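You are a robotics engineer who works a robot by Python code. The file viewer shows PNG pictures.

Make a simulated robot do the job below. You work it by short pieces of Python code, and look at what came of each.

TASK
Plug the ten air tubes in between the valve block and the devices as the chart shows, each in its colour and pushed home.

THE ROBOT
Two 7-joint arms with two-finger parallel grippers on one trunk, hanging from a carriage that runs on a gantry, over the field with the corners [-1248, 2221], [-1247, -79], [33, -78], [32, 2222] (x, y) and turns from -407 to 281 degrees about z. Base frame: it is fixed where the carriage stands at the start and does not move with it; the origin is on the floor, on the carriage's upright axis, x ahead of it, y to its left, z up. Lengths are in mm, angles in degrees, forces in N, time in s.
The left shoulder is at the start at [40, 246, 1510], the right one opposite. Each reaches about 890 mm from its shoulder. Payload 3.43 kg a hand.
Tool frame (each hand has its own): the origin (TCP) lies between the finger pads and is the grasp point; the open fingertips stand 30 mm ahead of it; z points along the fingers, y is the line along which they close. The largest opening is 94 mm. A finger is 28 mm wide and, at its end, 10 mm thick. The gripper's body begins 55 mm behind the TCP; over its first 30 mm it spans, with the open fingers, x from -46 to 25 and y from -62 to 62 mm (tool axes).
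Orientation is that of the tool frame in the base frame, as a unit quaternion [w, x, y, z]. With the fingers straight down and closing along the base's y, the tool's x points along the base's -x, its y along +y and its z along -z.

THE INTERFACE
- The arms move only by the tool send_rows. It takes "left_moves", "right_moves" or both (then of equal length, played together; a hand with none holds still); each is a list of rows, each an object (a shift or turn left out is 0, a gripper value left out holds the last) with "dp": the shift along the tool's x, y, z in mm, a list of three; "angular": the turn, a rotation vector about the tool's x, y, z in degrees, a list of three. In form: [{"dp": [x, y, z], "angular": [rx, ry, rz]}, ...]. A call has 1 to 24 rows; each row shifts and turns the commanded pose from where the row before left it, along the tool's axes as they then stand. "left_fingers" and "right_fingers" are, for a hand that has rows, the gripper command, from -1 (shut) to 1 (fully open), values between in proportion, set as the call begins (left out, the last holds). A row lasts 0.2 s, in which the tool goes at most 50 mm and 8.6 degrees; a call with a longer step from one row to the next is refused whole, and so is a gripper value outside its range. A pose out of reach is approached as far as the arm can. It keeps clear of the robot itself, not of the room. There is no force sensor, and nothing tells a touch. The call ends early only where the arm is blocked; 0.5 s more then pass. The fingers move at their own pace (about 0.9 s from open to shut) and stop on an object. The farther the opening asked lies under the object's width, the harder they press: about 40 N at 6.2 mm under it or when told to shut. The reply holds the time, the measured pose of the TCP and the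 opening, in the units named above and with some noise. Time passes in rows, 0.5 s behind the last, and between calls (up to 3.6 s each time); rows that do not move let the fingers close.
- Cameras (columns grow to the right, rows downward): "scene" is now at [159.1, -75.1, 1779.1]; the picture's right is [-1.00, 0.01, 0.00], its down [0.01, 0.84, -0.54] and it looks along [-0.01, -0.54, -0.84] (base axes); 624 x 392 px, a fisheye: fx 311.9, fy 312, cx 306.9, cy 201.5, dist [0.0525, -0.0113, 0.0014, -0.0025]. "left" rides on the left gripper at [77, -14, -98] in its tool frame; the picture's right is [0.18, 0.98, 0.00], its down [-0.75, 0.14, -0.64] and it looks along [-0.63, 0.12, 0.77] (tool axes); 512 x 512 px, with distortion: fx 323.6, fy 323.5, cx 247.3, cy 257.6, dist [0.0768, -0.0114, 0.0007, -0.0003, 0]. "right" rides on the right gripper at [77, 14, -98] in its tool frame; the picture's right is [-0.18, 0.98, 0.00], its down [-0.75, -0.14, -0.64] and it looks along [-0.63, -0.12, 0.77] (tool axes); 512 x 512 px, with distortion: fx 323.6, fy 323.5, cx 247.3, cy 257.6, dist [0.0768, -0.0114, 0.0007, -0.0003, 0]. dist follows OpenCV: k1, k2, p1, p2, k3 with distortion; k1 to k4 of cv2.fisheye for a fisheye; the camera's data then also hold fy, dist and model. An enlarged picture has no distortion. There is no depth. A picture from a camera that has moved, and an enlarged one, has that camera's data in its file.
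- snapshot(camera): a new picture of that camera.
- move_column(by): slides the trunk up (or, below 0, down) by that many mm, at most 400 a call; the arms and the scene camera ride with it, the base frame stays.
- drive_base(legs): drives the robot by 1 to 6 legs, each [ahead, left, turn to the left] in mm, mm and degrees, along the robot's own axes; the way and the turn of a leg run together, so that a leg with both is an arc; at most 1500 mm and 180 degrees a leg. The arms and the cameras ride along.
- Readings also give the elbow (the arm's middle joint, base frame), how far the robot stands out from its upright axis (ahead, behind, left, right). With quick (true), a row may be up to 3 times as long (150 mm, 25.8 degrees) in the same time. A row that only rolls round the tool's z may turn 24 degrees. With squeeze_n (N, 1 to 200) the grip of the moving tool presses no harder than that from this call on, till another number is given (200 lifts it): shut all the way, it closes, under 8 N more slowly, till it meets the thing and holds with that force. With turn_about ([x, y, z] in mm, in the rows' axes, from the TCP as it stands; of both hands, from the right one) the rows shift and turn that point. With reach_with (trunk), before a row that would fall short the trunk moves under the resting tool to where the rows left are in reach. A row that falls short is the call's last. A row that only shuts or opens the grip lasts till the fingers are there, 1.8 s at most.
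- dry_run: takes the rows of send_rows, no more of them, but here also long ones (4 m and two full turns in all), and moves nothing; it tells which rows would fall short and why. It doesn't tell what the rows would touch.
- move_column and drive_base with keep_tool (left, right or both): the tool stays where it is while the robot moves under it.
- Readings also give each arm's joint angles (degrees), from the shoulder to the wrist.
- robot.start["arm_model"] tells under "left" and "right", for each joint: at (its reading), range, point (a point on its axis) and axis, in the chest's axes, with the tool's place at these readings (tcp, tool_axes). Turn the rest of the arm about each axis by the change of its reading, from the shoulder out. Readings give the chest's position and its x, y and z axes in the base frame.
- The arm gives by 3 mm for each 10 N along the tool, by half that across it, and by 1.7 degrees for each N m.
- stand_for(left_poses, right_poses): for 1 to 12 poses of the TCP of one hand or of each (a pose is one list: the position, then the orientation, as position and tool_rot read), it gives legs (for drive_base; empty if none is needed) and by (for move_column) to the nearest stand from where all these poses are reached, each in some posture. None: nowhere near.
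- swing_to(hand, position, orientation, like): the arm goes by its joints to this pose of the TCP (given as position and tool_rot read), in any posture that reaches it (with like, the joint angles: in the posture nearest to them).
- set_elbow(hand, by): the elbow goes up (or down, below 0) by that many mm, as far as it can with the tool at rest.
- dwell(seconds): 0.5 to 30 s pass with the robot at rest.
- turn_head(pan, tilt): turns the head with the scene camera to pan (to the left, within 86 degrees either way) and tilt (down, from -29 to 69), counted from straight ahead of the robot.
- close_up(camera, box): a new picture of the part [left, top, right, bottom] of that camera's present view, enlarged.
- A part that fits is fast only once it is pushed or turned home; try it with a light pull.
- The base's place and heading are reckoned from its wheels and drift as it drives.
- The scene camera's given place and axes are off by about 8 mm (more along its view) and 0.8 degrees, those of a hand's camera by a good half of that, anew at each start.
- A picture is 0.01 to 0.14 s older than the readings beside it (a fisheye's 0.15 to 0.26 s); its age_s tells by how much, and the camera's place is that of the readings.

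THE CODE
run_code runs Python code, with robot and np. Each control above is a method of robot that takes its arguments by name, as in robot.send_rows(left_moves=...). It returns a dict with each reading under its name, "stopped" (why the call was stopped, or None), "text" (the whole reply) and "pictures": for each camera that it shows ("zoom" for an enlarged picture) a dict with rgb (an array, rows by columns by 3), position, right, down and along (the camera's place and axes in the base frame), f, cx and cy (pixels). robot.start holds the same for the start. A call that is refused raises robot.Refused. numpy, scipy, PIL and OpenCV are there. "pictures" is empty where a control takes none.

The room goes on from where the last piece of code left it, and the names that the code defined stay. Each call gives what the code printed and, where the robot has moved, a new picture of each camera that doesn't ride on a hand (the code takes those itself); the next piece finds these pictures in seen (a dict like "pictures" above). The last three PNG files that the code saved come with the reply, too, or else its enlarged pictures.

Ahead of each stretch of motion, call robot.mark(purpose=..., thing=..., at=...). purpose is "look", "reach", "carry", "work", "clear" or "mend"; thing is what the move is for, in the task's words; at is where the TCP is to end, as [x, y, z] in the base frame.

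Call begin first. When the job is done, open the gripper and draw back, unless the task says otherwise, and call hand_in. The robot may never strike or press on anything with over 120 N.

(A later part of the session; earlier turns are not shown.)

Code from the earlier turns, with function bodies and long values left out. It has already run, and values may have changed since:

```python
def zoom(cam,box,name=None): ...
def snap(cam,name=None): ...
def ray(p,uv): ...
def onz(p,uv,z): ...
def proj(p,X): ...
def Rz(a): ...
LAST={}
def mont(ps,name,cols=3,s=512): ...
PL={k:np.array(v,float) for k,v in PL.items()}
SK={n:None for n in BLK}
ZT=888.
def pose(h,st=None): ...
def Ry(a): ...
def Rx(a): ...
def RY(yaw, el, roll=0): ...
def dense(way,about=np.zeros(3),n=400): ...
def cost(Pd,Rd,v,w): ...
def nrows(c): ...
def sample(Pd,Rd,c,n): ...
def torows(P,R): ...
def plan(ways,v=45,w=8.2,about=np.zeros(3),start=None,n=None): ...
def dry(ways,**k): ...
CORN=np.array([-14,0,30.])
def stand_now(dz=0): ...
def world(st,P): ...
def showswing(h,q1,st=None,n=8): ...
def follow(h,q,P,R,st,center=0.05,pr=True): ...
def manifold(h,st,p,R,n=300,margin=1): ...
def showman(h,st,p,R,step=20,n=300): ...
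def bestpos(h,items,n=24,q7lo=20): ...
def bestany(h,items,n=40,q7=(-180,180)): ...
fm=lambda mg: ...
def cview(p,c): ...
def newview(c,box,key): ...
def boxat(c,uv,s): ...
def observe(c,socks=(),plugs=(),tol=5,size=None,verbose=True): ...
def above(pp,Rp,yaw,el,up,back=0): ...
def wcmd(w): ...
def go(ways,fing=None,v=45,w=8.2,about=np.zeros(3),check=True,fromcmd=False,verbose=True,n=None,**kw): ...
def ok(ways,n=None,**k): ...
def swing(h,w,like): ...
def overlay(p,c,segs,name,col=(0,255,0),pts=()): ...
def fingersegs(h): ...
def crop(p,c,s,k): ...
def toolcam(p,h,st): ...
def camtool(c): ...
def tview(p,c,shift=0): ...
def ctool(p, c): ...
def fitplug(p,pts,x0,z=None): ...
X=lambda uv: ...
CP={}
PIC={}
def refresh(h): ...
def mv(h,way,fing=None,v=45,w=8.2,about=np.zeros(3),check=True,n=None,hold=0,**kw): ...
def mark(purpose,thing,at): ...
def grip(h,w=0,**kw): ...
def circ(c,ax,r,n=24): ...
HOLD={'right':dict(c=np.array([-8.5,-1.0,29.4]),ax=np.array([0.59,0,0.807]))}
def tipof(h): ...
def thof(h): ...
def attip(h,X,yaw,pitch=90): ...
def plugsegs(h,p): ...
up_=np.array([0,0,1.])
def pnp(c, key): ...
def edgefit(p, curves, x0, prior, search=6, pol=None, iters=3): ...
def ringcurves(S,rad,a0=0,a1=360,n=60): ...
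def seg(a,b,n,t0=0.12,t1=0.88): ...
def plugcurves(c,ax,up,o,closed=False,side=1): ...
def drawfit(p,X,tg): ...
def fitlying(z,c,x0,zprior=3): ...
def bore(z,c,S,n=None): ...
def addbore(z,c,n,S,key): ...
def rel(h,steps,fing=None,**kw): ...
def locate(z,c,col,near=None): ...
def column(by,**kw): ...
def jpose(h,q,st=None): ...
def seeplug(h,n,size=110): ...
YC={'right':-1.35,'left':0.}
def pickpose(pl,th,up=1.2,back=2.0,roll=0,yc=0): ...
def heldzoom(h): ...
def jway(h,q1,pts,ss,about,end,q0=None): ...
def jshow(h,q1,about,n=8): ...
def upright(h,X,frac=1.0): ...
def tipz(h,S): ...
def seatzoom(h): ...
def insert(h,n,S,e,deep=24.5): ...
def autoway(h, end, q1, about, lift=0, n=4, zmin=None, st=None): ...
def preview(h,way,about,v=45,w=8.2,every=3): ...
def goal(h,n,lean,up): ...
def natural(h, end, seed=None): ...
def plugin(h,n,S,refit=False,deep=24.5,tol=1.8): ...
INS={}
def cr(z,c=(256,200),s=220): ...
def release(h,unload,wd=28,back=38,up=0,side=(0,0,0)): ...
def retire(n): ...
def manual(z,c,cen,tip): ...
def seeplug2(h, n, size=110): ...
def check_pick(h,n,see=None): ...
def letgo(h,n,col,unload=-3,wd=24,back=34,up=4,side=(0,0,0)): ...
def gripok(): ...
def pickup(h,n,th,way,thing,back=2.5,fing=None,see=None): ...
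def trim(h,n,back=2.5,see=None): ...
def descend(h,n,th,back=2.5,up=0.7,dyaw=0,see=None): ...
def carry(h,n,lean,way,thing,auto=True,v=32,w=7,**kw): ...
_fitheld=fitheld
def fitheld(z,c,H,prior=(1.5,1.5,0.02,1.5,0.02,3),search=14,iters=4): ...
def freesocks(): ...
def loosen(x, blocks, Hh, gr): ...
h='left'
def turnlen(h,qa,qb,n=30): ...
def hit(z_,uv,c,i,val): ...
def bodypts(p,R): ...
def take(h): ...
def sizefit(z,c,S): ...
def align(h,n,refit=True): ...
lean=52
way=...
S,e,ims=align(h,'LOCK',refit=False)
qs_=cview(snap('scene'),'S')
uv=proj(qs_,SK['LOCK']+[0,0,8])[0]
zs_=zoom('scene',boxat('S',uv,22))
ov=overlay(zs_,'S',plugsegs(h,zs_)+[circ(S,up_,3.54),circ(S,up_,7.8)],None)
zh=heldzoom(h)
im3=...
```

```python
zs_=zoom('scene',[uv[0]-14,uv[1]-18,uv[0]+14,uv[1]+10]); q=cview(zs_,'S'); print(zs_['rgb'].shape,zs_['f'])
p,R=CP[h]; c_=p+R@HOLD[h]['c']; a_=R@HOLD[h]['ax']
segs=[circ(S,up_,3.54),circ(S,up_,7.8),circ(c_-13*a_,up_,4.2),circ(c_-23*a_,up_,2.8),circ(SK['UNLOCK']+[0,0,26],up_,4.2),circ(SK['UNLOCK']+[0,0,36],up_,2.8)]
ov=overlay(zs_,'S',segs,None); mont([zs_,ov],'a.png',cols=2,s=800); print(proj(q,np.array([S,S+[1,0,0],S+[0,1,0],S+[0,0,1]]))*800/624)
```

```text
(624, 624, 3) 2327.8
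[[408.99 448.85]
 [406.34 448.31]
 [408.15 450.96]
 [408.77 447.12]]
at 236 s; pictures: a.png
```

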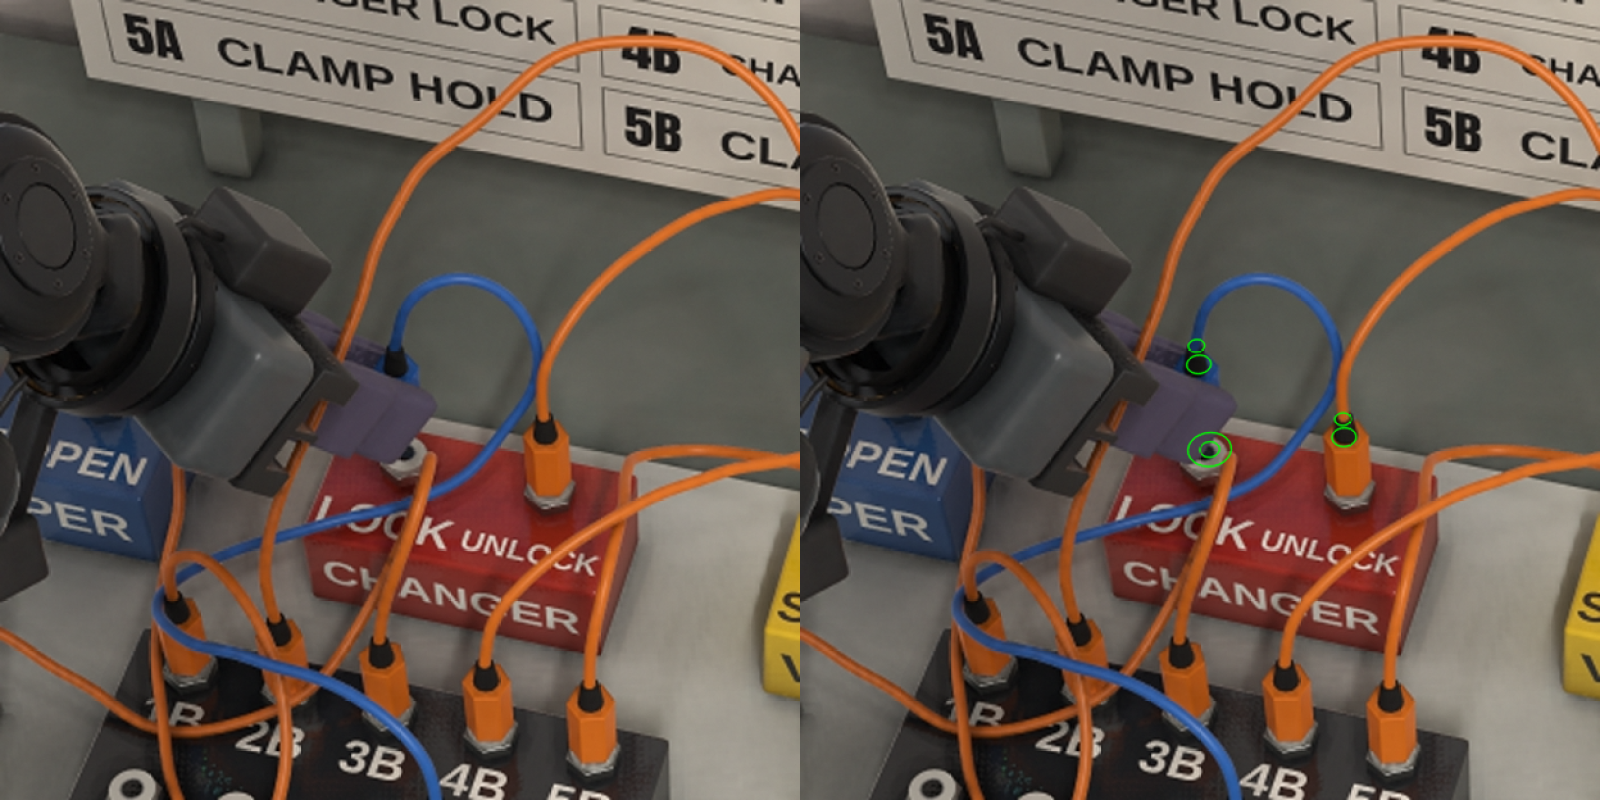

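```python
e2=e+0.5*np.array([0.57,0.72,0.2])
good,zs=insert(h,'LOCK',S,e2); print(good); mont(zs+[PIC[h]],'a.png',cols=4,s=420)
```

```text
t=237.5 asked [ -0.7   0.8 -11.9] cam [ -0.9   1.1 -11.2] read [ -1.6   1.3 -10.2] rot [-0.31  0.17  0.03] w 14.6 None
entered [-0.69 -0.3  -6.67]
t=238.9 asked [  0.   0. -17.] cam [ 0.2 -2.2 -9.9] read [ -0.2  -1.4 -10.2] rot [-0.09  0.45 -0.35] w 14.6 None
pushed [ -0.94  -2.44 -16.48]
t=240.0 asked [ 0.  0. 12.] cam [ 0.1  0.2 -0.2] read [ 0.2  1.8 -0.6] rot [ 0.44 -0.91  0.72] w 14.6 None
pulled [  0.15  -2.02 -17.05]
True
at 240 s; pictures: scene, a.png
```

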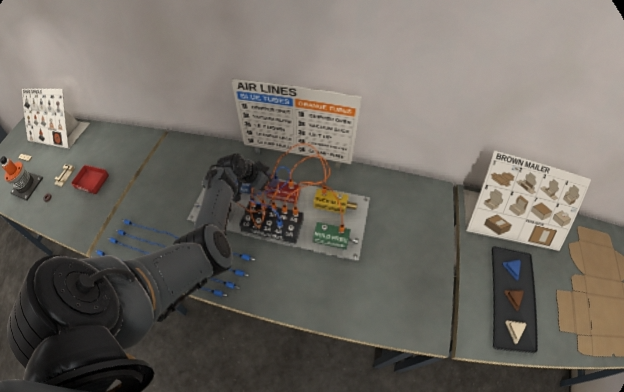

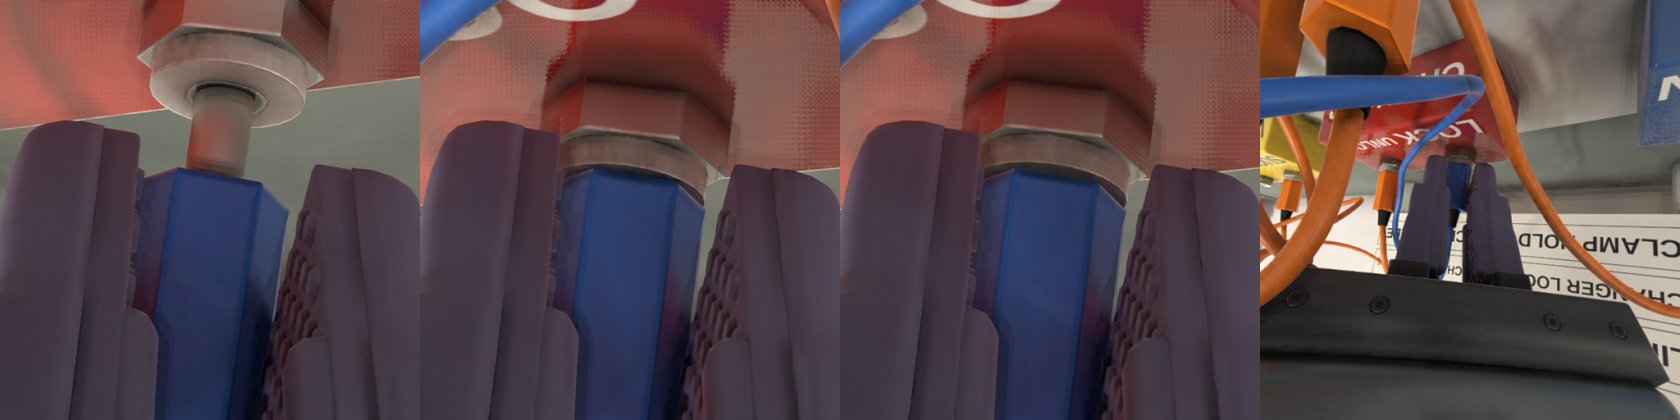

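```python
z=letgo(h,'LOCK','b',back=48,up=10,side=(3,4,0)); zc=zoom('scene',[185,120,365,300]); mont([z,PIC[h],zc],'a.png',s=600)
for n in ('bi2','bi3','bi4','bi5'):
    qs_=cview(snap('scene'),'S'); uv=proj(qs_,np.r_[PL[n][:2],ZT+7])[0]; print(n,PL[n].round(1),locate(zoom('scene',boxat('S',uv,60)),'S','b',near=PL[n])[:1])
```

```text
released t 241.6 [21.5 29.7 48.2] w 24.5 None
bi2 [ 239.7 -626.   180. ] [(array([ 239.58, -625.63,  179.74]), np.float64(0.24), array([ 35., 175.]))]
bi3 [ 240.6 -569.8  178.8] [(array([ 239.55, -625.63,  179.83]), np.float64(0.25), array([ 34., 171.]))]
bi4 [ 255.7 -524.   177.9] [(array([ 239.58, -625.59,  179.72]), np.float64(0.24), array([ 35., 176.]))]
bi5 [ 281.7 -488.4  181. ] []
at 242 s; pictures: scene, a.png
```

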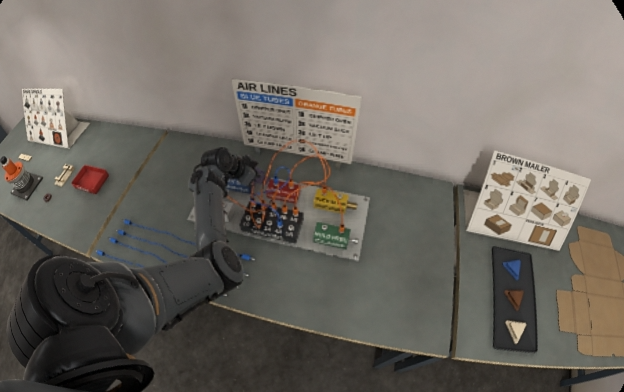

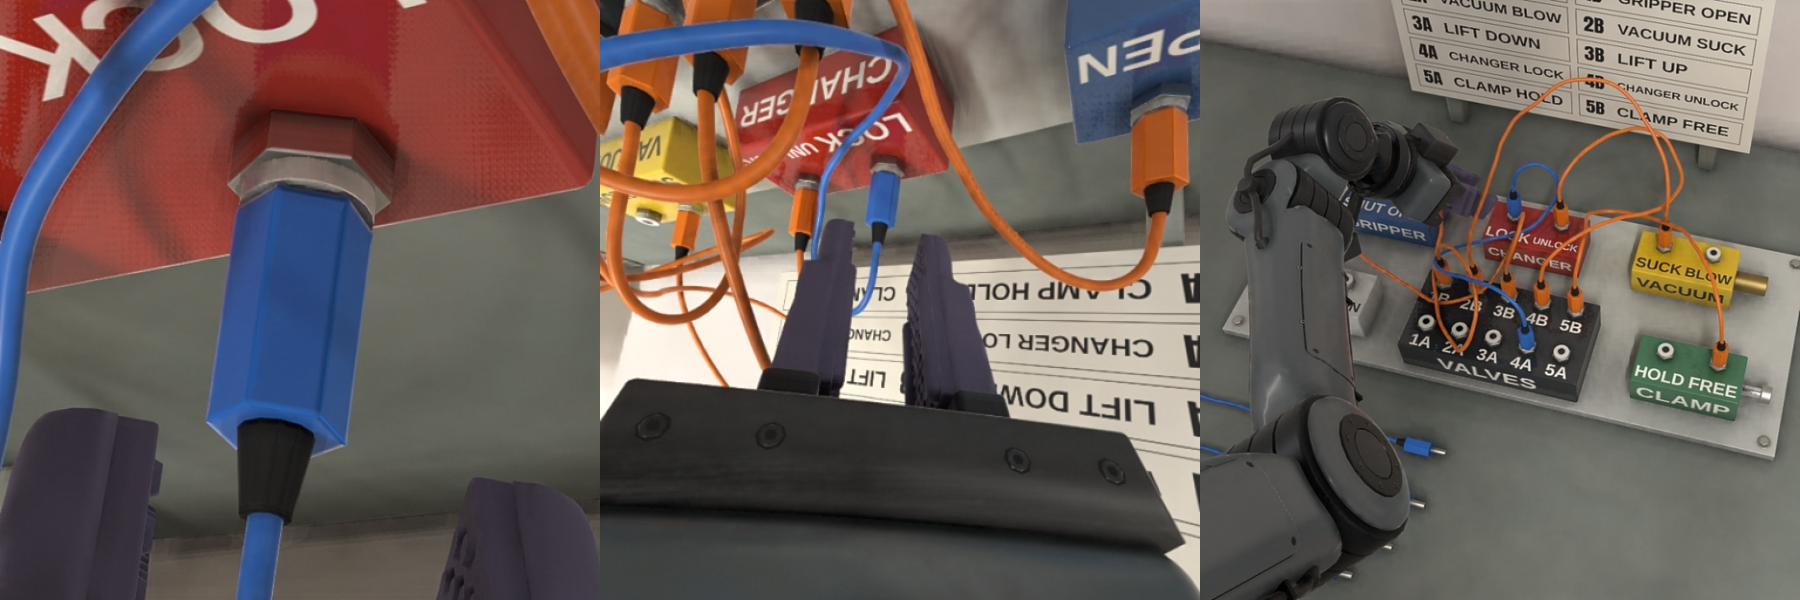

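```python
PL['bi2']=np.array([239.6,-625.6,179.8]); th=40
pp,Rp=pickpose(PL['bi2'],th,yc=YC[h],back=3); pre=above(pp,Rp,179.8,th+1,30)
for dz in (20,35,50):
    print('dz',dz,'pick'); showman(h,stand_now(dz),pp,Rp,step=60); print('  pre'); showman(h,stand_now(dz),*pre,step=60)
print(LAST[h+'_joint angles'],CP[h][0]+CP[h][1]@CORN)
```

```text
dz 20 pick
    [   3.   61.  -59.   52.   -8.   50. -150.] m 22 elbow [ 409. -450. 1329.]
    [  15.   61.  -90.   49.   24.   49. -124.] m 47 elbow [ 394. -468. 1333.]
    [  22.   52. -121.   31.   61.   40.  -90.] m 23 elbow [ 356. -464. 1297.]
    [ 28.  22.  96.  31.  60. -92. -18.] m 23 elbow [ 239. -461. 1248.]
    [ 20.  17. 110.  37. -54. -95.  83.] m 20 elbow [ 243. -412. 1217.]
    [ 20.  43. -38.   8. -69.  48. 149.] m 6 elbow [ 307. -478. 1281.]
    [ 12.  27.  97.  17. -68. -77. 100.] m 15 elbow [ 311. -413. 1235.]
    [ 10.  46. -24.  22. -67.  39. 154.] m 17 elbow [ 345. -457. 1283.]
  pre
    [  -4.   66.  -49.   62.  -13.   45. -152.] m 20 elbow [ 434. -446. 1357.]
    [  21.   68.  -98.   60.   25.   43. -123.] m 49 elbow [ 410. -482. 1372.]
    [   0.   68.  -59.   62.   -4.   45. -146.] m 26 elbow [ 431. -455. 1363.]
    [ 29.  24.  89.  30.  83. -96. -36.] m 1 elbow [ 243. -470. 1255.]
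    [  25.   17.   82.   42.   71. -105.  -22.] m 10 elbow [ 218. -443. 1233.]
    [  27.    6.  100.   62.   -0. -106.   38.] m 9 elbow [ 163. -411. 1216.]
    [ -1.  42.  18.  34. -80.   6. 148.] m 4 elbow [ 371. -416. 1269.]
    [  25.   16.  118.   43.  -69. -106.   95.] m 9 elbow [ 223. -425. 1222.]
    [ -6.  47.   3.  42. -71.  21. 158.] m 13 elbow [ 392. -413. 1282.]
dz 35 pick
    [   6.   58.  -63.   46.   -6.   52. -150.] m 22 elbow [ 394. -450. 1329.]
    [   5.   57.  -58.   45.  -13.   52. -156.] m 16 elbow [ 394. -447. 1326.]
    [  13.   58.  -84.   44.   20.   51. -128.] m 42 elbow [ 385. -459. 1330.]
    [ 12.  40. -99.   8.  59.  57. -89.] m 6 elbow [ 322. -417. 1257.]
    [ 27.  21.  98.  32.  48. -91.  -7.] m 24 elbow [ 236. -453. 1256.]
    [ 20.  16. 108.  37. -40. -93.  70.] m 22 elbow [ 238. -411. 1231.]
    [ 11.  33.  90.   4. -58. -68.  90.] m 2 elbow [ 338. -427. 1271.]
    [ 17.  44. -44.  14. -59.  53. 160.] m 12 elbow [ 315. -468. 1291.]
  pre
    [  -0.   64.  -54.   58.  -10.   47. -151.] m 21 elbow [ 423. -449. 1360.]
    [  20.   65.  -97.   55.   27.   45. -122.] m 50 elbow [ 401. -479. 1370.]
    [   2.   65.  -59.   58.   -6.   47. -148.] m 24 elbow [ 422. -452. 1363.]
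    [  32.   55. -137.   40.   63.   31.  -90.] m 10 elbow [ 357. -491. 1341.]
    [ 30.  24.  95.  29.  75. -90. -31.] m 9 elbow [ 245. -472. 1272.]
    [ 27.  18.  88.  39.  65. -99. -19.] m 16 elbow [ 221. -450. 1253.]
    [  25.   12.  112.   49.  -47. -102.   75.] m 13 elbow [ 202. -417. 1232.]
    [  3.  44.   2.  28. -75.  18. 148.] m 9 elbow [ 362. -436. 1292.]
    [ 20.  18. 112.  36. -68. -97.  96.] m 16 elbow [ 247. -414. 1234.]
    [ -1.  47.  -6.  35. -69.  26. 157.] m 15 elbow [ 378. -428. 1297.]
dz 50 pick
    [   8.   54.  -65.   39.   -6.   55. -151.] m 21 elbow [ 376. -448. 1327.]
    [   8.   53.  -58.   37.  -18.   55. -161.] m 11 elbow [ 373. -447. 1323.]
    [  11.   54.  -78.   38.   13.   55. -134.] m 36 elbow [ 373. -452. 1328.]
    [ 26.  21. 101.  29.  37. -88.   2.] m 27 elbow [ 243. -449. 1269.]
    [ 19.  19. 105.  31. -34. -89.  65.] m 26 elbow [ 254. -412. 1248.]
    [ 22.  39. -61.   4. -46.  66. 171.] m 1 elbow [ 280. -466. 1291.]
    [ 20.  41. -57.   8. -47.  62. 170.] m 2 elbow [ 294. -466. 1295.]
  pre
    [   3.   61.  -59.   53.   -9.   48. -151.] m 21 elbow [ 410. -450. 1362.]
    [  17.   62.  -94.   50.   26.   47. -122.] m 48 elbow [ 393. -472. 1367.]
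    [   3.   61.  -60.   53.   -8.   48. -150.] m 22 elbow [ 410. -451. 1362.]
    [  25.   53. -127.   33.   61.   37.  -90.] m 20 elbow [ 355. -473. 1334.]
    [ 26.  39. 130.   3.  70. -56. -33.] m 1 elbow [ 330. -471. 1316.]
    [ 28.  20.  94.  35.  59. -93. -16.] m 22 elbow [ 229. -456. 1273.]
    [ 22.  14. 110.  44. -45. -98.  74.] m 17 elbow [ 219. -412. 1245.]
    [ 11.  45. -19.  20. -70.  33. 150.] m 14 elbow [ 341. -458. 1311.]
    [ 15.  22. 103.  26. -67. -86.  97.] m 17 elbow [ 281. -408. 1253.]
    [  7.  47. -18.  26. -67.  34. 155.] m 17 elbow [ 355. -448. 1312.]
[28.3, 12.0, 77.0, 61.6, -33.9, -67.7, -45.5] [ 235.64 -874.38  983.47]
at 242 s; pictures: none, as the robot has not moved
```

```python
mark('reach','blue tube 2A - VACUUM BLOW, first plug',pp)
column(50); refresh(h); a=CP[h][0]+CP[h][1]@CORN; print(a)
q1=natural(h,pre,[26,13,98,50,10,-99,28]); print(turnlen(h,np.array(LAST[h+'_joint angles']),q1))
way=jway(h,q1,[[268,-825,1050],[280,-735,1030],[262,-660,975],[246,-630,922]],[.06,.33,.68,.92],CORN,pre)
preview(h,way,CORN,every=2)
```

```text
column t 243.2 [29.1, -74.8, 1543.5] None
[ 236.5  -875.1  1033.53]
posture [  25.    9.   98.   54.   10. -101.   28.] margin 14.0
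(143, 143)
   0 pt [ 237. -875. 1034.] cam [ 327. -736. 1082.] wrist [ 327. -760. 1198.] q [ 29.  12.  77.  62. -34. -68. -45.]
   2 pt [ 269. -821. 1050.] cam [ 347. -678. 1107.] wrist [ 357. -713. 1220.] q [ 30.   7.  87.  75. -40. -81. -39.]
   4 pt [ 276. -779. 1045.] cam [ 334. -634. 1120.] wrist [ 364. -684. 1224.] q [ 32.   3.  92.  82. -37. -89. -31.]
   6 pt [ 280. -747. 1034.] cam [ 320. -607. 1129.] wrist [ 369. -666. 1219.] q [ 32.   1.  94.  86. -31. -95. -24.]
   8 pt [ 279. -718. 1023.] cam [ 304. -591. 1137.] wrist [ 373. -653. 1211.] q [ 31.  -1.  94.  87. -24. -99. -16.]
   10 pt [ 274. -693. 1007.] cam [ 288. -584. 1140.] wrist [ 375. -644. 1196.] q [  29.   -2.   93.   87.  -17. -102.   -8.]
   12 pt [ 266. -671.  988.] cam [ 276. -585. 1137.] wrist [ 377. -636. 1175.] q [  28.   -2.   93.   85.  -10. -104.    0.]
   14 pt [ 259. -654.  967.] cam [ 270. -594. 1130.] wrist [ 382. -631. 1149.] q [  27.   -1.   93.   81.   -3. -105.    8.]
   16 pt [ 252. -638.  945.] cam [ 269. -608. 1115.] wrist [ 387. -627. 1119.] q [  26.    0.   93.   75.    4. -106.   15.]
   18 pt [ 245. -629.  916.] cam [ 275. -628. 1086.] wrist [ 394. -626. 1078.] q [  26.    5.   95.   64.   11. -104.   22.]
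   20 pt [ 243. -627.  892.] cam [ 282. -641. 1060.] wrist [ 399. -628. 1046.] q [  25.    9.   97.   53.   14. -101.   24.]
20 rows (True, 'every row is in reach')
at 243 s; pictures: scene
```

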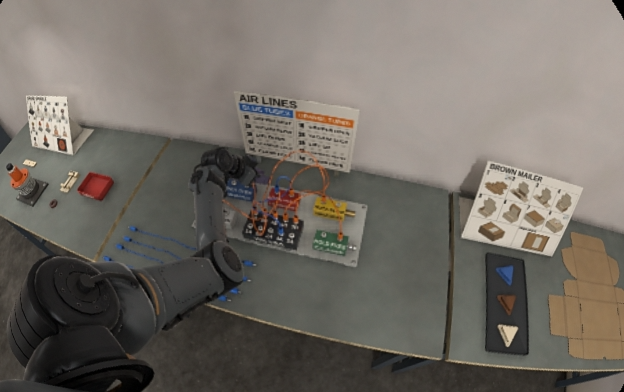

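```python
r=mv(h,way,about=CORN)
pl_,cc,z,im=seeplug2(h,'bi2'); VA=zoom(h,[0,60,260,320]); VS=zoom('scene',[225,185,305,265]); mont([PIC[h],im],'a.png',cols=2); mont([VA,VS],'b.png',cols=2,s=800)
```

```text
left 20 rows t=248.1 err [-0.3  0.   0.6] [ 0.15  0.14 -0.03] cam-read [-2.2 -1.  -0.9] w 24.5 q [25, 9, 103, 54, -6, -101, 41]
bi2 at [ 239.3 -626.2] yaw 179.8 z edge 868.3 fit 0.73
at 248 s; pictures: scene, a.png, b.png
```

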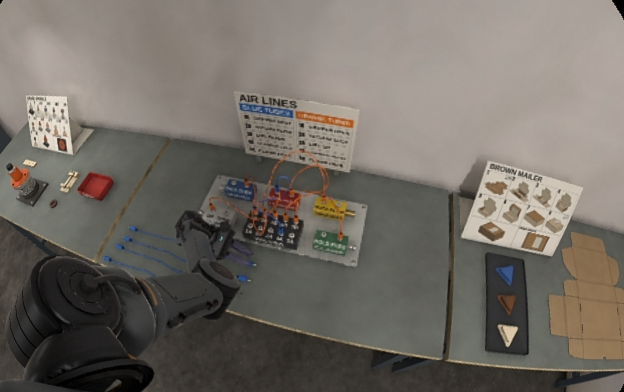

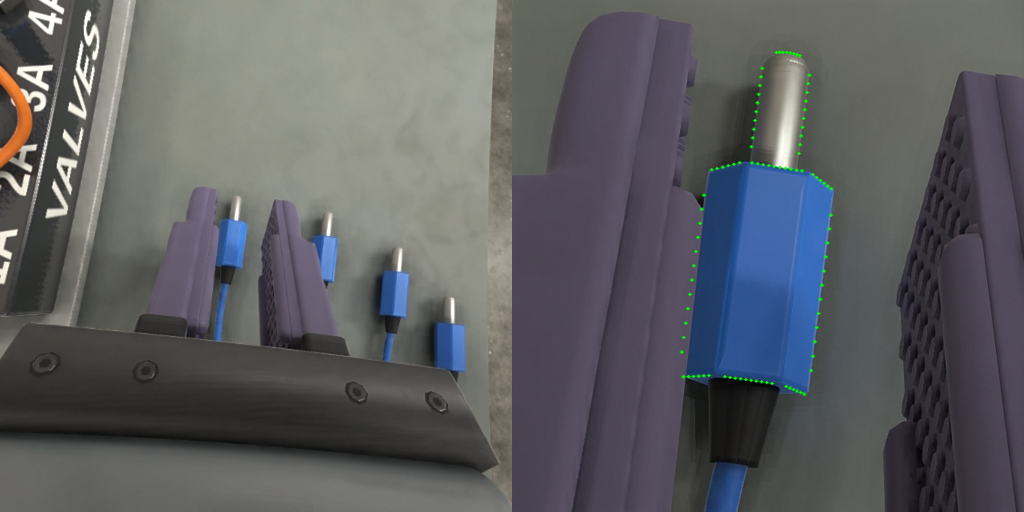

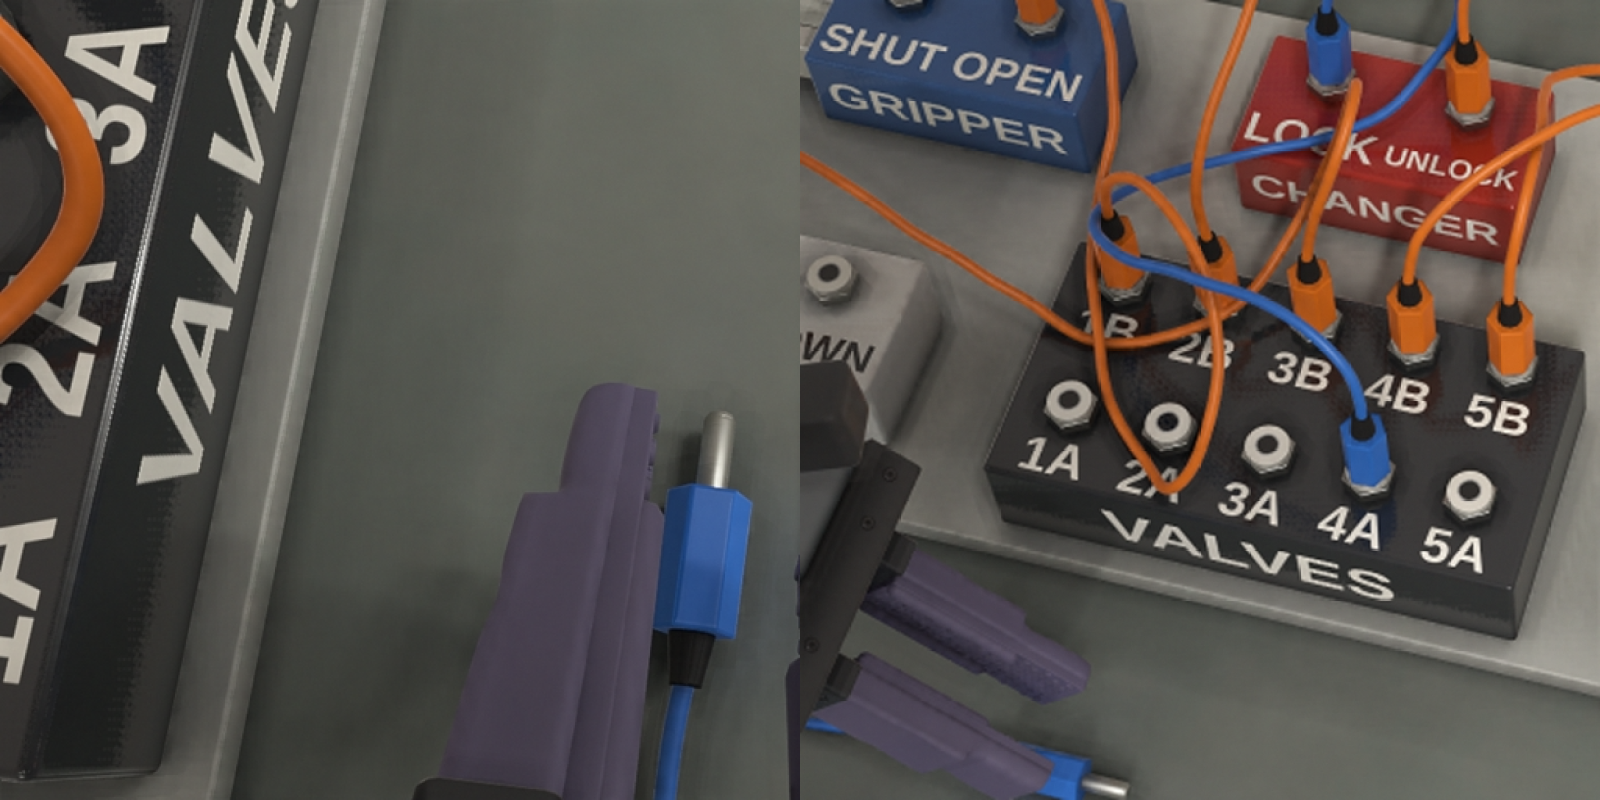

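```python
def match(pa,ca,pts,sa,pb,cb,curve,sb):
    A=cview(pa,ca); B=cview(pb,cb); cur=np.array(curve,float)*sb; t=np.linspace(0,len(cur)-1,400); cur=np.stack([np.interp(t,np.arange(len(cur)),cur[:,i]) for i in(0,1)],1)
    for uv in pts:
        o,d=ray(A,np.array(uv,float)*sa); Xs=o+np.linspace(40,260,441)[:,None]*d; U=proj(B,Xs); D=np.linalg.norm(U[:,None]-cur[None],axis=2).min(1)
        loc=[i for i in range(1,len(D)-1) if D[i]<=D[i-1] and D[i]<D[i+1] and D[i]<5]
        print(uv,[(Xs[i].round().tolist(),round(D[i],1),round(40+i/2)) for i in loc])
curl=[(1110,215),(1108,185),(1130,178),(1170,205),(1200,260),(1215,320),(1215,380),(1203,440),(1185,480),(1170,490),(1150,470),(1120,420),(1102,360),(1095,300),(1092,230),(1105,170),(1113,100)]
match(VA,'L',[(0,45),(50,100),(83,165),(75,225),(40,280),(0,315)],512/800,VS,'S',[(u-800,v) for u,v in curl],624/800)
```

```text
(0, 45) [([219.0, -702.0, 958.0], np.float64(0.6), 125), ([209.0, -713.0, 942.0], np.float64(0.3), 147)]
(50, 100) [([217.0, -703.0, 947.0], np.float64(0.2), 135), ([211.0, -710.0, 936.0], np.float64(0.4), 150)]
(83, 165) [([216.0, -707.0, 932.0], np.float64(0.1), 148), ([216.0, -708.0, 931.0], np.float64(0.1), 150)]
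(75, 225) [([219.0, -712.0, 923.0], np.float64(0.4), 157), ([219.0, -713.0, 921.0], np.float64(0.2), 160)]
(40, 280) [([225.0, -717.0, 918.0], np.float64(0.3), 162), ([220.0, -725.0, 905.0], np.float64(0.2), 178)]
(0, 315) [([230.0, -721.0, 918.0], np.float64(0.5), 162), ([223.0, -735.0, 895.0], np.float64(0.7), 190)]
at 248 s; pictures: none, as the robot has not moved
```

```python
o=descend(h,'bi2',th,back=3.0,see=seeplug2)
ims=list(o); g=gripok(); print(INS['d'],g)
if g: ims.append(take(h))
mont(ims+[PIC[h]],'a.png',cols=4,s=420)
lean=58; end=goal(h,'2A',lean,18); refresh(h); p,R=CP[h]; tip0=p+R@tipof(h); print(tip0,thof(h))
q1=natural(h,end,[-5,15,45,85,-30,-50,10]); print(turnlen(h,np.array(LAST[h+'_joint angles']),q1))
way=jway(h,q1,[tip0+[0,0,34],[240,-645,945],[262,-680,952],[245,-715,946]],[0.08,0.5,0.85,0.98],tipof(h),end)
preview(h,way,tipof(h),v=32,w=7.5,every=2)
```

```text
bi2 at [ 239.3 -626.2] yaw 179.8 z edge 868.1 fit 0.68
left 5 rows t=249.3 err [-1.  -1.2  0.9] [-0.04 -0.03 -0.09] cam-read [-0.8 -1.9 -0.1] w 24.5 q [23, 15, 104, 40, -6, -93, 39]
bi2 at [ 239.  -625.7] yaw 180.0 z edge 867.0 fit 0.89
corner vs plug: along -2.4 side 1.8 below axis 4.8 yaw off -0.2
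(np.float64(-2.4211943608643187), np.float64(1.8070864691032282), np.float64(4.819427036396405)) True
grip t 250.0 w 14.4 moved [-0. -0. -0.] None
held {'c': array([-8.7 ,  1.34, 28.81]), 'ax': array([ 0.64, -0.02,  0.77])} [ 0.07 -0.11 -0.    1.11  0.    0.46] 0.85 | free depth -0.67
[ 209.8  -628.01  866.7 ] 40.03915844332496
posture [-10.  11.  47.  80. -46. -34.   7.] margin 34.0
(148, 140)
   0 pt [ 210. -628.  867.] cam [ 283. -643. 1029.] wrist [ 401. -630. 1014.] q [ 23.  15. 103.  40.  -5. -93.  39.]
   2 pt [ 210. -628.  900.] cam [ 255. -632. 1073.] wrist [ 374. -628. 1077.] q [ 25.   2.  97.  65.  -8. -98.  39.]
   4 pt [ 213. -629.  917.] cam [ 231. -615. 1095.] wrist [ 347. -628. 1117.] q [ 23.  -4.  90.  77. -12. -97.  37.]
   6 pt [ 220. -633.  930.] cam [ 214. -597. 1105.] wrist [ 322. -622. 1148.] q [ 20.  -8.  83.  86. -16. -93.  35.]
   8 pt [ 229. -638.  938.] cam [ 204. -577. 1105.] wrist [ 299. -612. 1168.] q [ 14. -11.  75.  92. -20. -88.  34.]
   10 pt [ 238. -643.  944.] cam [ 199. -557. 1096.] wrist [ 277. -596. 1177.] q [  5. -12.  65.  97. -23. -80.  35.]
   12 pt [ 245. -649.  947.] cam [ 211. -539. 1084.] wrist [ 272. -581. 1177.] q [ -1. -10.  61.  99. -29. -73.  33.]
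   14 pt [ 253. -657.  950.] cam [ 235. -527. 1071.] wrist [ 280. -569. 1173.] q [ -6.  -8.  59.  99. -37. -64.  31.]
   16 pt [ 260. -668.  952.] cam [ 263. -523. 1057.] wrist [ 291. -562. 1166.] q [-12.  -3.  54.  98. -41. -55.  27.]
   18 pt [ 262. -683.  952.] cam [ 291. -531. 1042.] wrist [ 305. -562. 1156.] q [-16.   2.  51.  96. -42. -45.  20.]
   20 pt [ 247. -711.  947.] cam [ 311. -563. 1024.] wrist [ 316. -586. 1141.] q [-15.   9.  48.  87. -46. -35.  13.]
   22 pt [ 230. -738.  937.] cam [ 304. -592. 1011.] wrist [ 307. -613. 1128.] q [-11.  13.  44.  81. -45. -32.  10.]
22 rows (True, 'every row is in reach')
at 250 s; pictures: scene, a.png
```

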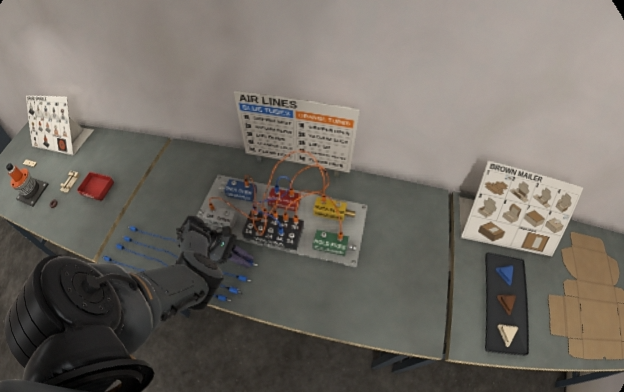

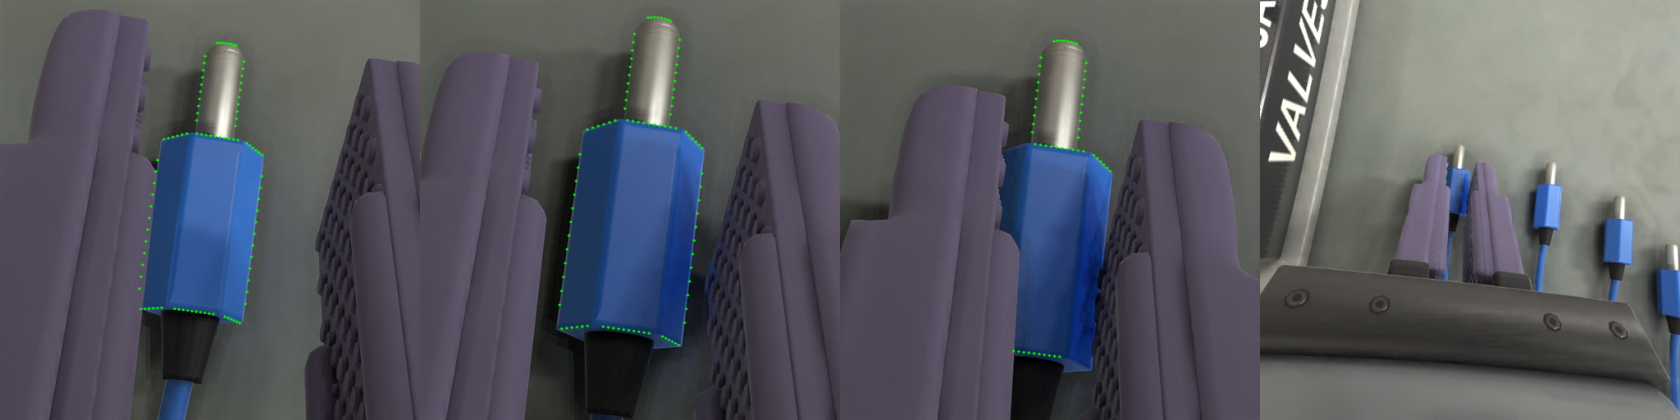

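```python
good=carry(h,'2A',lean,way,'blue tube 2A - VACUUM BLOW, plug to port 2A',auto=False,w=7.5)
```

```text
left 22 rows t=254.9 err [-0.5  1.7 -1.2] [-0.13  0.35  0.16] cam-read [-2.  -0.3 -0.1] w 14.4 q [-6, 7, 54, 80, -49, -38, 0]
held change [-0.14  0.06 -0.    0.41  0.    0.22] 0.7
Lv38 [('2A', [-2.1, -2.7]), ('1A', [-1.8, -2.8]), ('5A', [-3.1, -2.8])]
size cue [(np.float64(1.53), 1.0), (np.float64(0.38), 0.93)] -> 0.59
shift [-1.46 -1.53  0.72] [0.04 0.07 0.04] res 0.41 | tip-socket [ 0.59  3.12 16.31] axis [-0.03  0.01 -1.  ]
paused
at 255 s; pictures: scene, c.png
```

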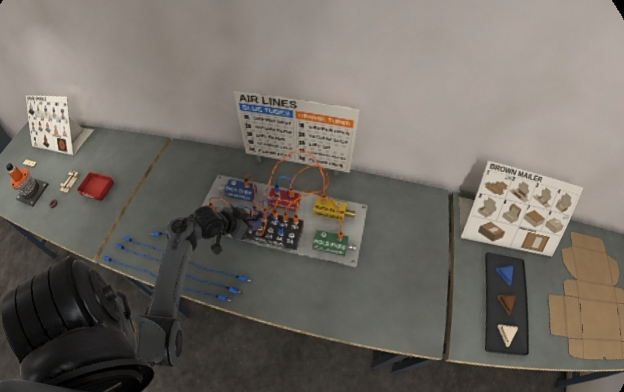

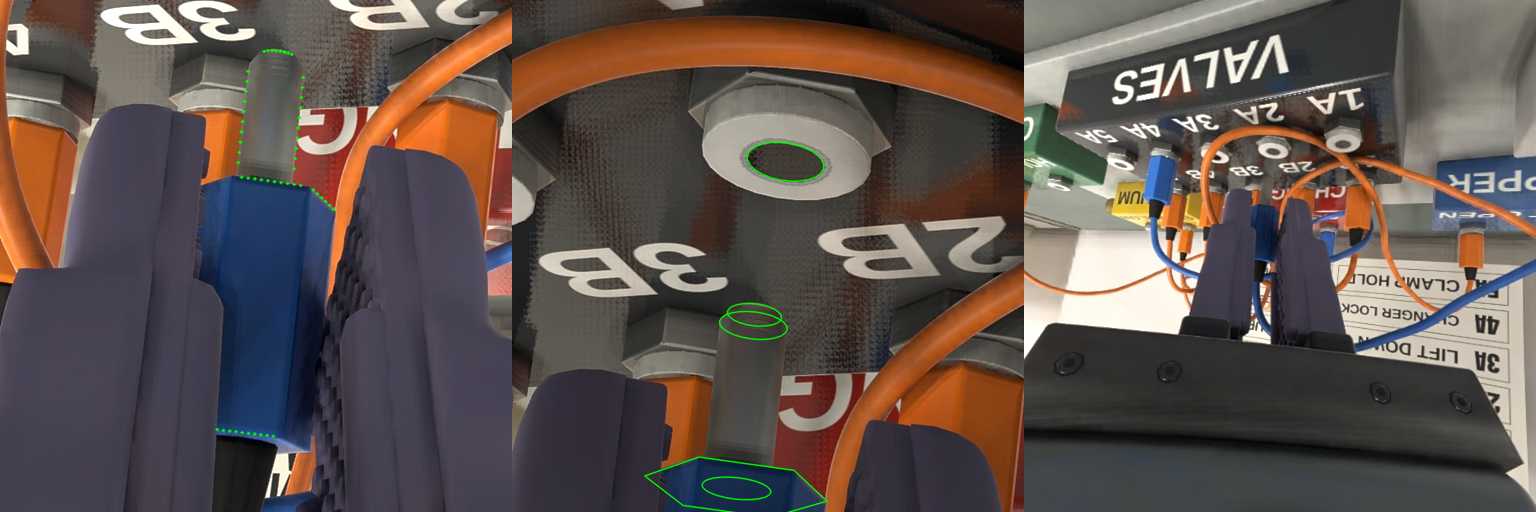

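```python
good=plugin(h,'2A',INS['S']); print(good)
```

```text
left 2 rows t=255.8 err [ 1.4  0.4 -0.5] [ 0.03 -0.52  0.04] cam-read [ 1.4 -1.3  0. ] w 14.4 q [-6, 7, 52, 78, -44, -37, -3]
held change [ 0.01 -0.01 -0.    0.14  0.    0.48] 0.76
Lv39 [('1A', [0.2, -1.2])]
bore fit 0.97
size cue [(np.float64(0.74), 1.0), (np.float64(-0.29), 0.82)] -> 0.03
shift [ 0.17 -1.17  0.  ] [0.07 0.19 0.1 ] res 0.07 | tip-socket [0.22 0.12 3.59] axis [ 0.  0. -1.]
t=257.0 asked [ -0.2  -0.1 -11.1] cam [-1.3 -0.9 -9.7] read [ 1.5 -2.2 -9.8] rot [-0.23  0.26 -0.11] w 14.4 None
entered [-1.35 -0.94 -5.99]
t=258.4 asked [  0.   0. -17.] cam [  0.2  -1.1 -11.4] read [ -0.3   0.5 -11.3] rot [-0.43  0.51 -0.24] w 14.4 None
pushed [ -1.63  -2.29 -17.11]
t=259.3 asked [ 0.  0. 12.] cam [-0.3  2.2  2. ] read [0.1 0.5 0.9] rot [ 1.03 -0.6   0.66] w 14.4 None
pulled [ -1.15   0.63 -15.68]
True
at 259 s; pictures: scene, a.png
```

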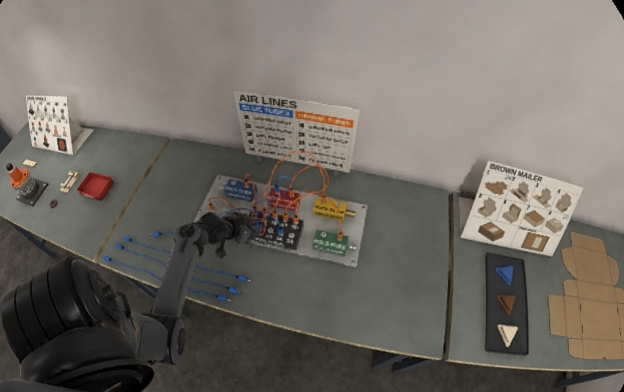

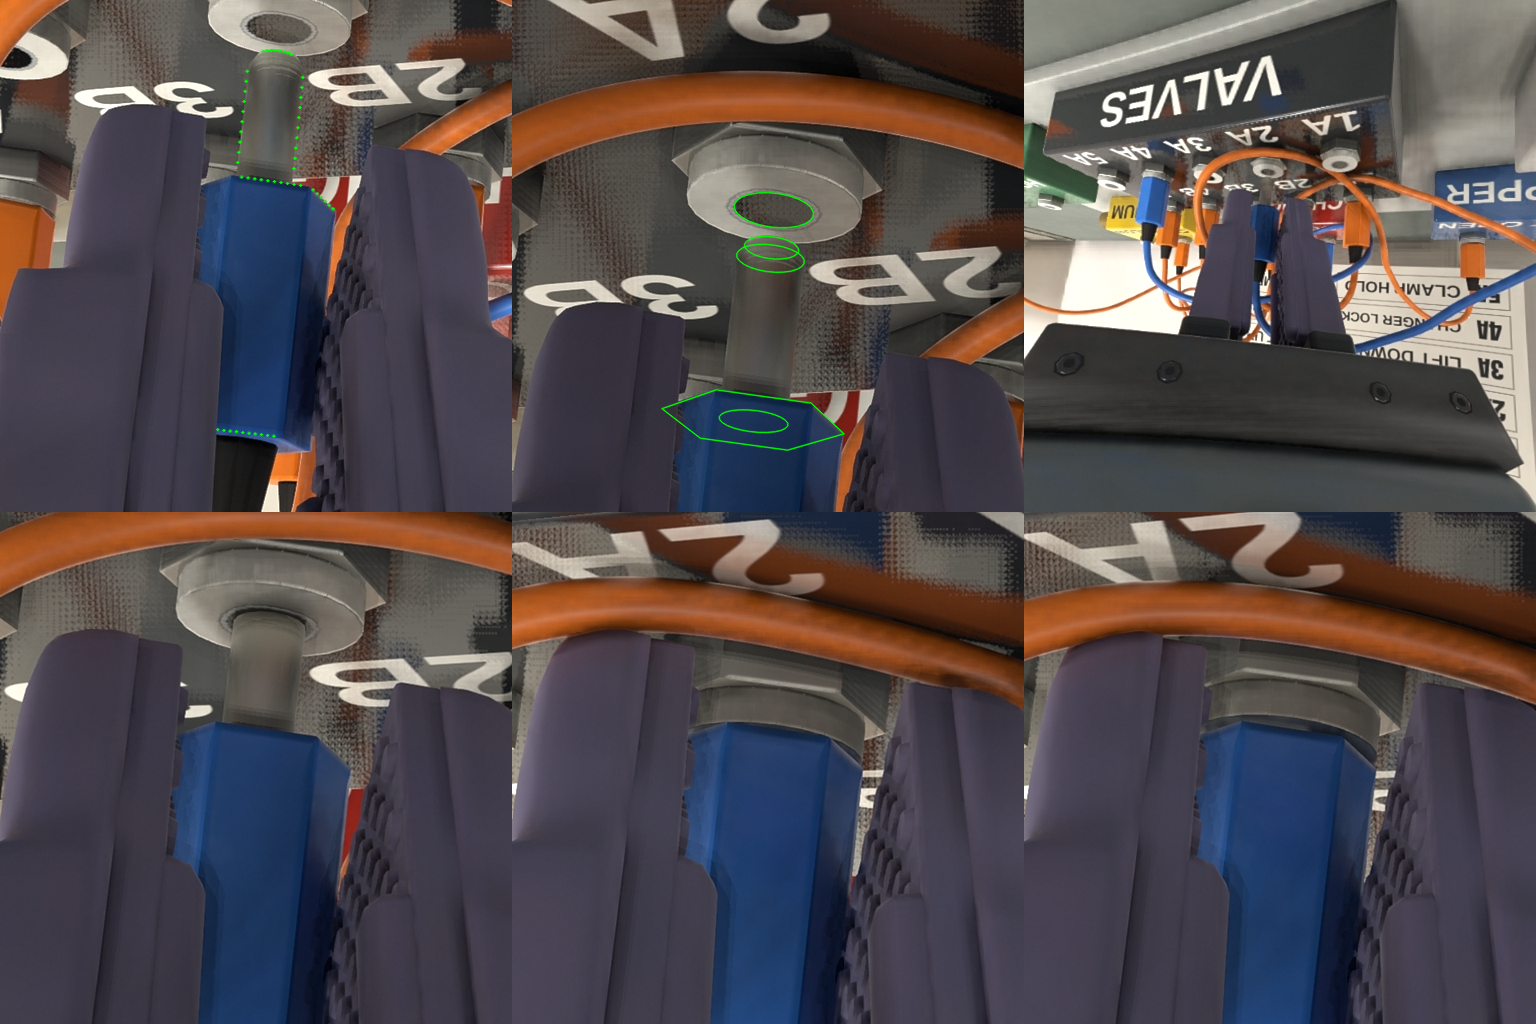

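```python
z=letgo(h,'2A','b',side=(5,8,0)); zc=zoom('scene',[95,130,315,350]); zd=zoom('scene',[120,195,200,275]); print(locate(zd,'S','b')); mont([z,PIC[h],zc,zd],'a.png',cols=2,s=600)
```

```text
released t 261.0 [17.3 25.5 30.1] w 24.4 None
[(array([ 614.49, -636.6 ,   22.41]), np.float64(3.36), array([153.,  78.])), (array([ 723.73, -582.06,  358.3 ]), np.float64(0.31), array([ 47., 143.]))]
at 261 s; pictures: scene, a.png
```

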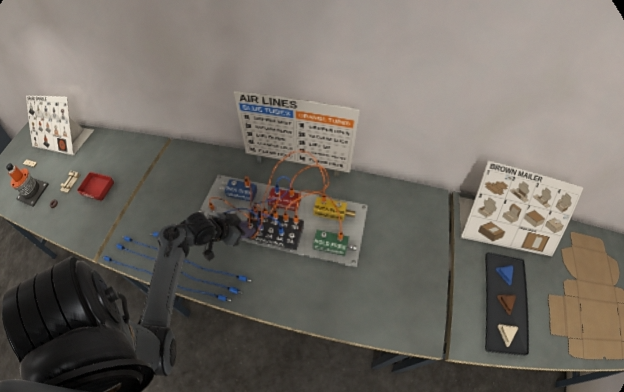

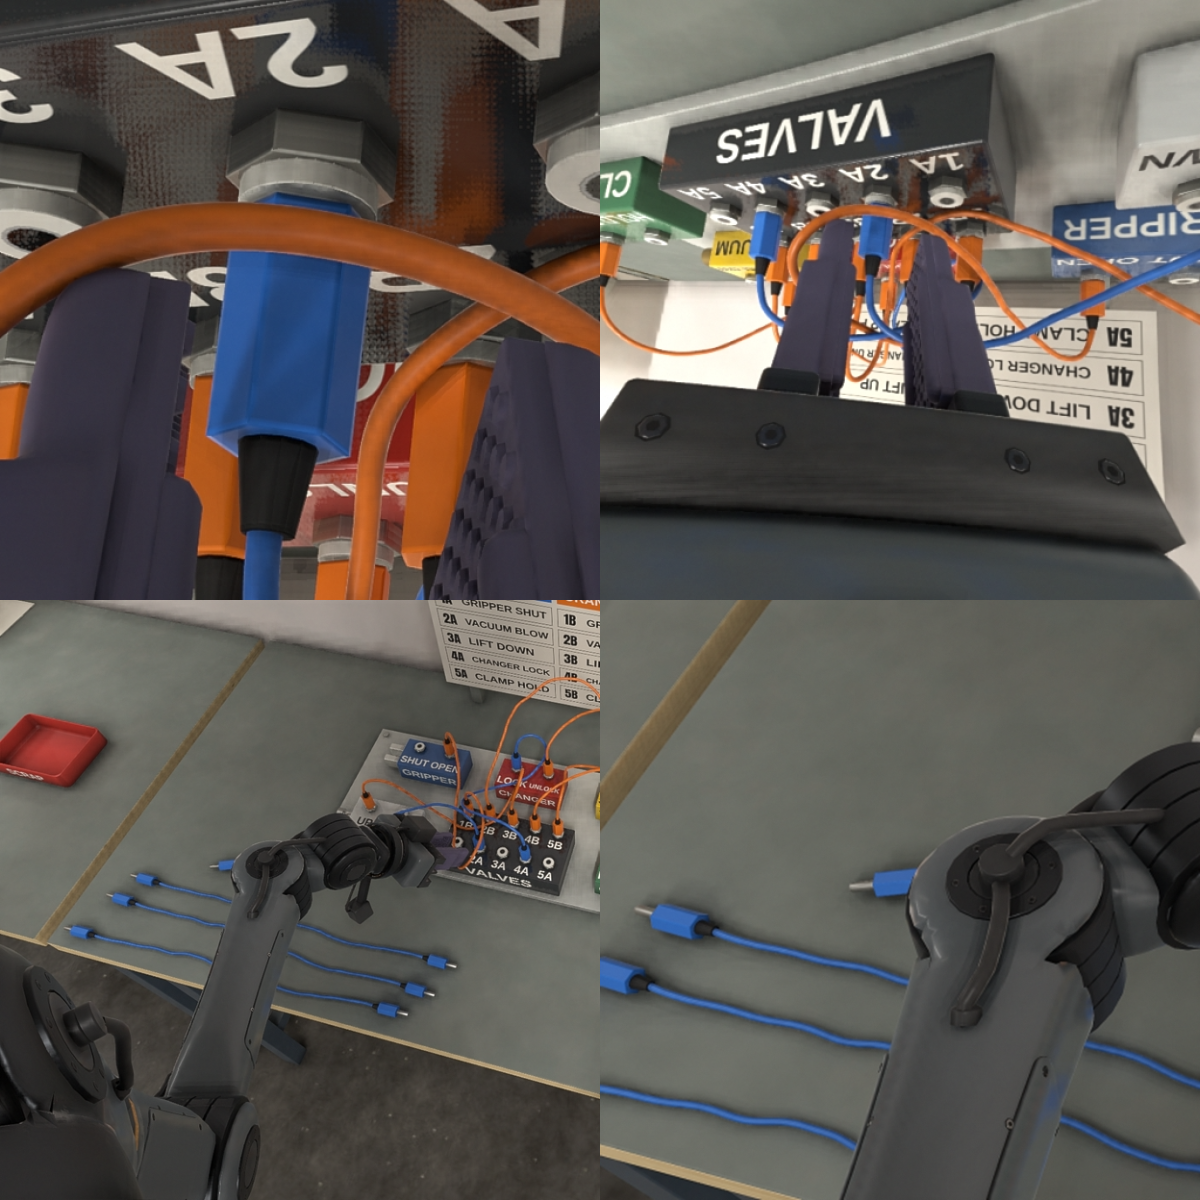

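```python
q=cview(zd,'S'); k=624/600; A=onz(q,np.array([250,287])*k,ZT+6.93); B=onz(q,np.array([280,284])*k,ZT+6.93); yaw=np.degrees(np.arctan2(*(A-B)[[1,0]])); print(A,B,yaw)
ax=Rz(yaw)[:,0]; PL['bo2']=np.r_[(A-29*ax)[:2],yaw]; print(PL['bo2'])
th=38; pp,Rp=pickpose(PL['bo2'],th,yc=YC[h],back=3)
for dz in (-45,-65):
    print('dz',dz,'pick'); showman(h,stand_now(dz),pp,Rp,step=40)
    leans=list(range(30,151,15)); mg,Q=bestany(h,[(stand_now(dz),*goal(h,'BLOW',l,-16)) for l in leans],n=30); print(dz,dict(zip(leans,mg.round().astype(int).tolist())))
zc=zoom('scene',[255,150,365,260],'a.png')
```

```text
[ 641.17 -626.08  867.26] [ 625.4  -632.15  867.26] 21.055881136012324
[ 614.1  -636.5    21.06]
dz -45 pick
   none
-45 {30: 14, 45: 36, 60: 44, 75: 46, 90: 43, 105: 32, 120: -1, 135: -1, 150: -1}
dz -65 pick
    [  3.  42.   8.  28.   4. -73. -61.] m 26 elbow [ 357. -429. 1233.]
    [  2.  43.   7.  28.  -1. -73. -56.] m 26 elbow [ 361. -430. 1236.]
    [ 34.  41. 146.  17.  27.  46. 151.] m 1 elbow [ 316. -492. 1264.]
-65 {30: 30, 45: 43, 60: 49, 75: 51, 90: 49, 105: 40, 120: 17, 135: -1, 150: -1}
at 261 s; pictures: a.png
```

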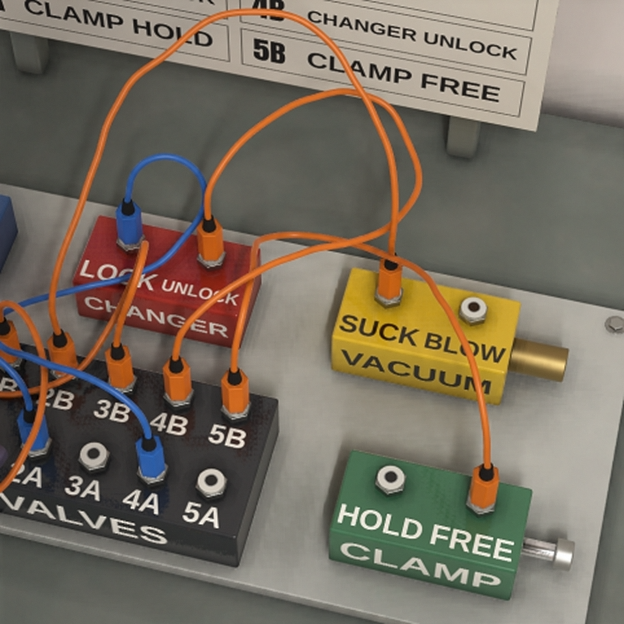

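```python
VS=zc; VA=zoom(h,[0,170,190,360]); mont([VA,VS],'b.png',cols=2,s=800); print(SK['FREE'],SK['SUCK'],SK['5B'])
```

```text
[ -32.98 -766.68  918.74] [  51.28 -896.43  918.89] [ 122.02 -792.18  918.85]
at 261 s; pictures: b.png
```

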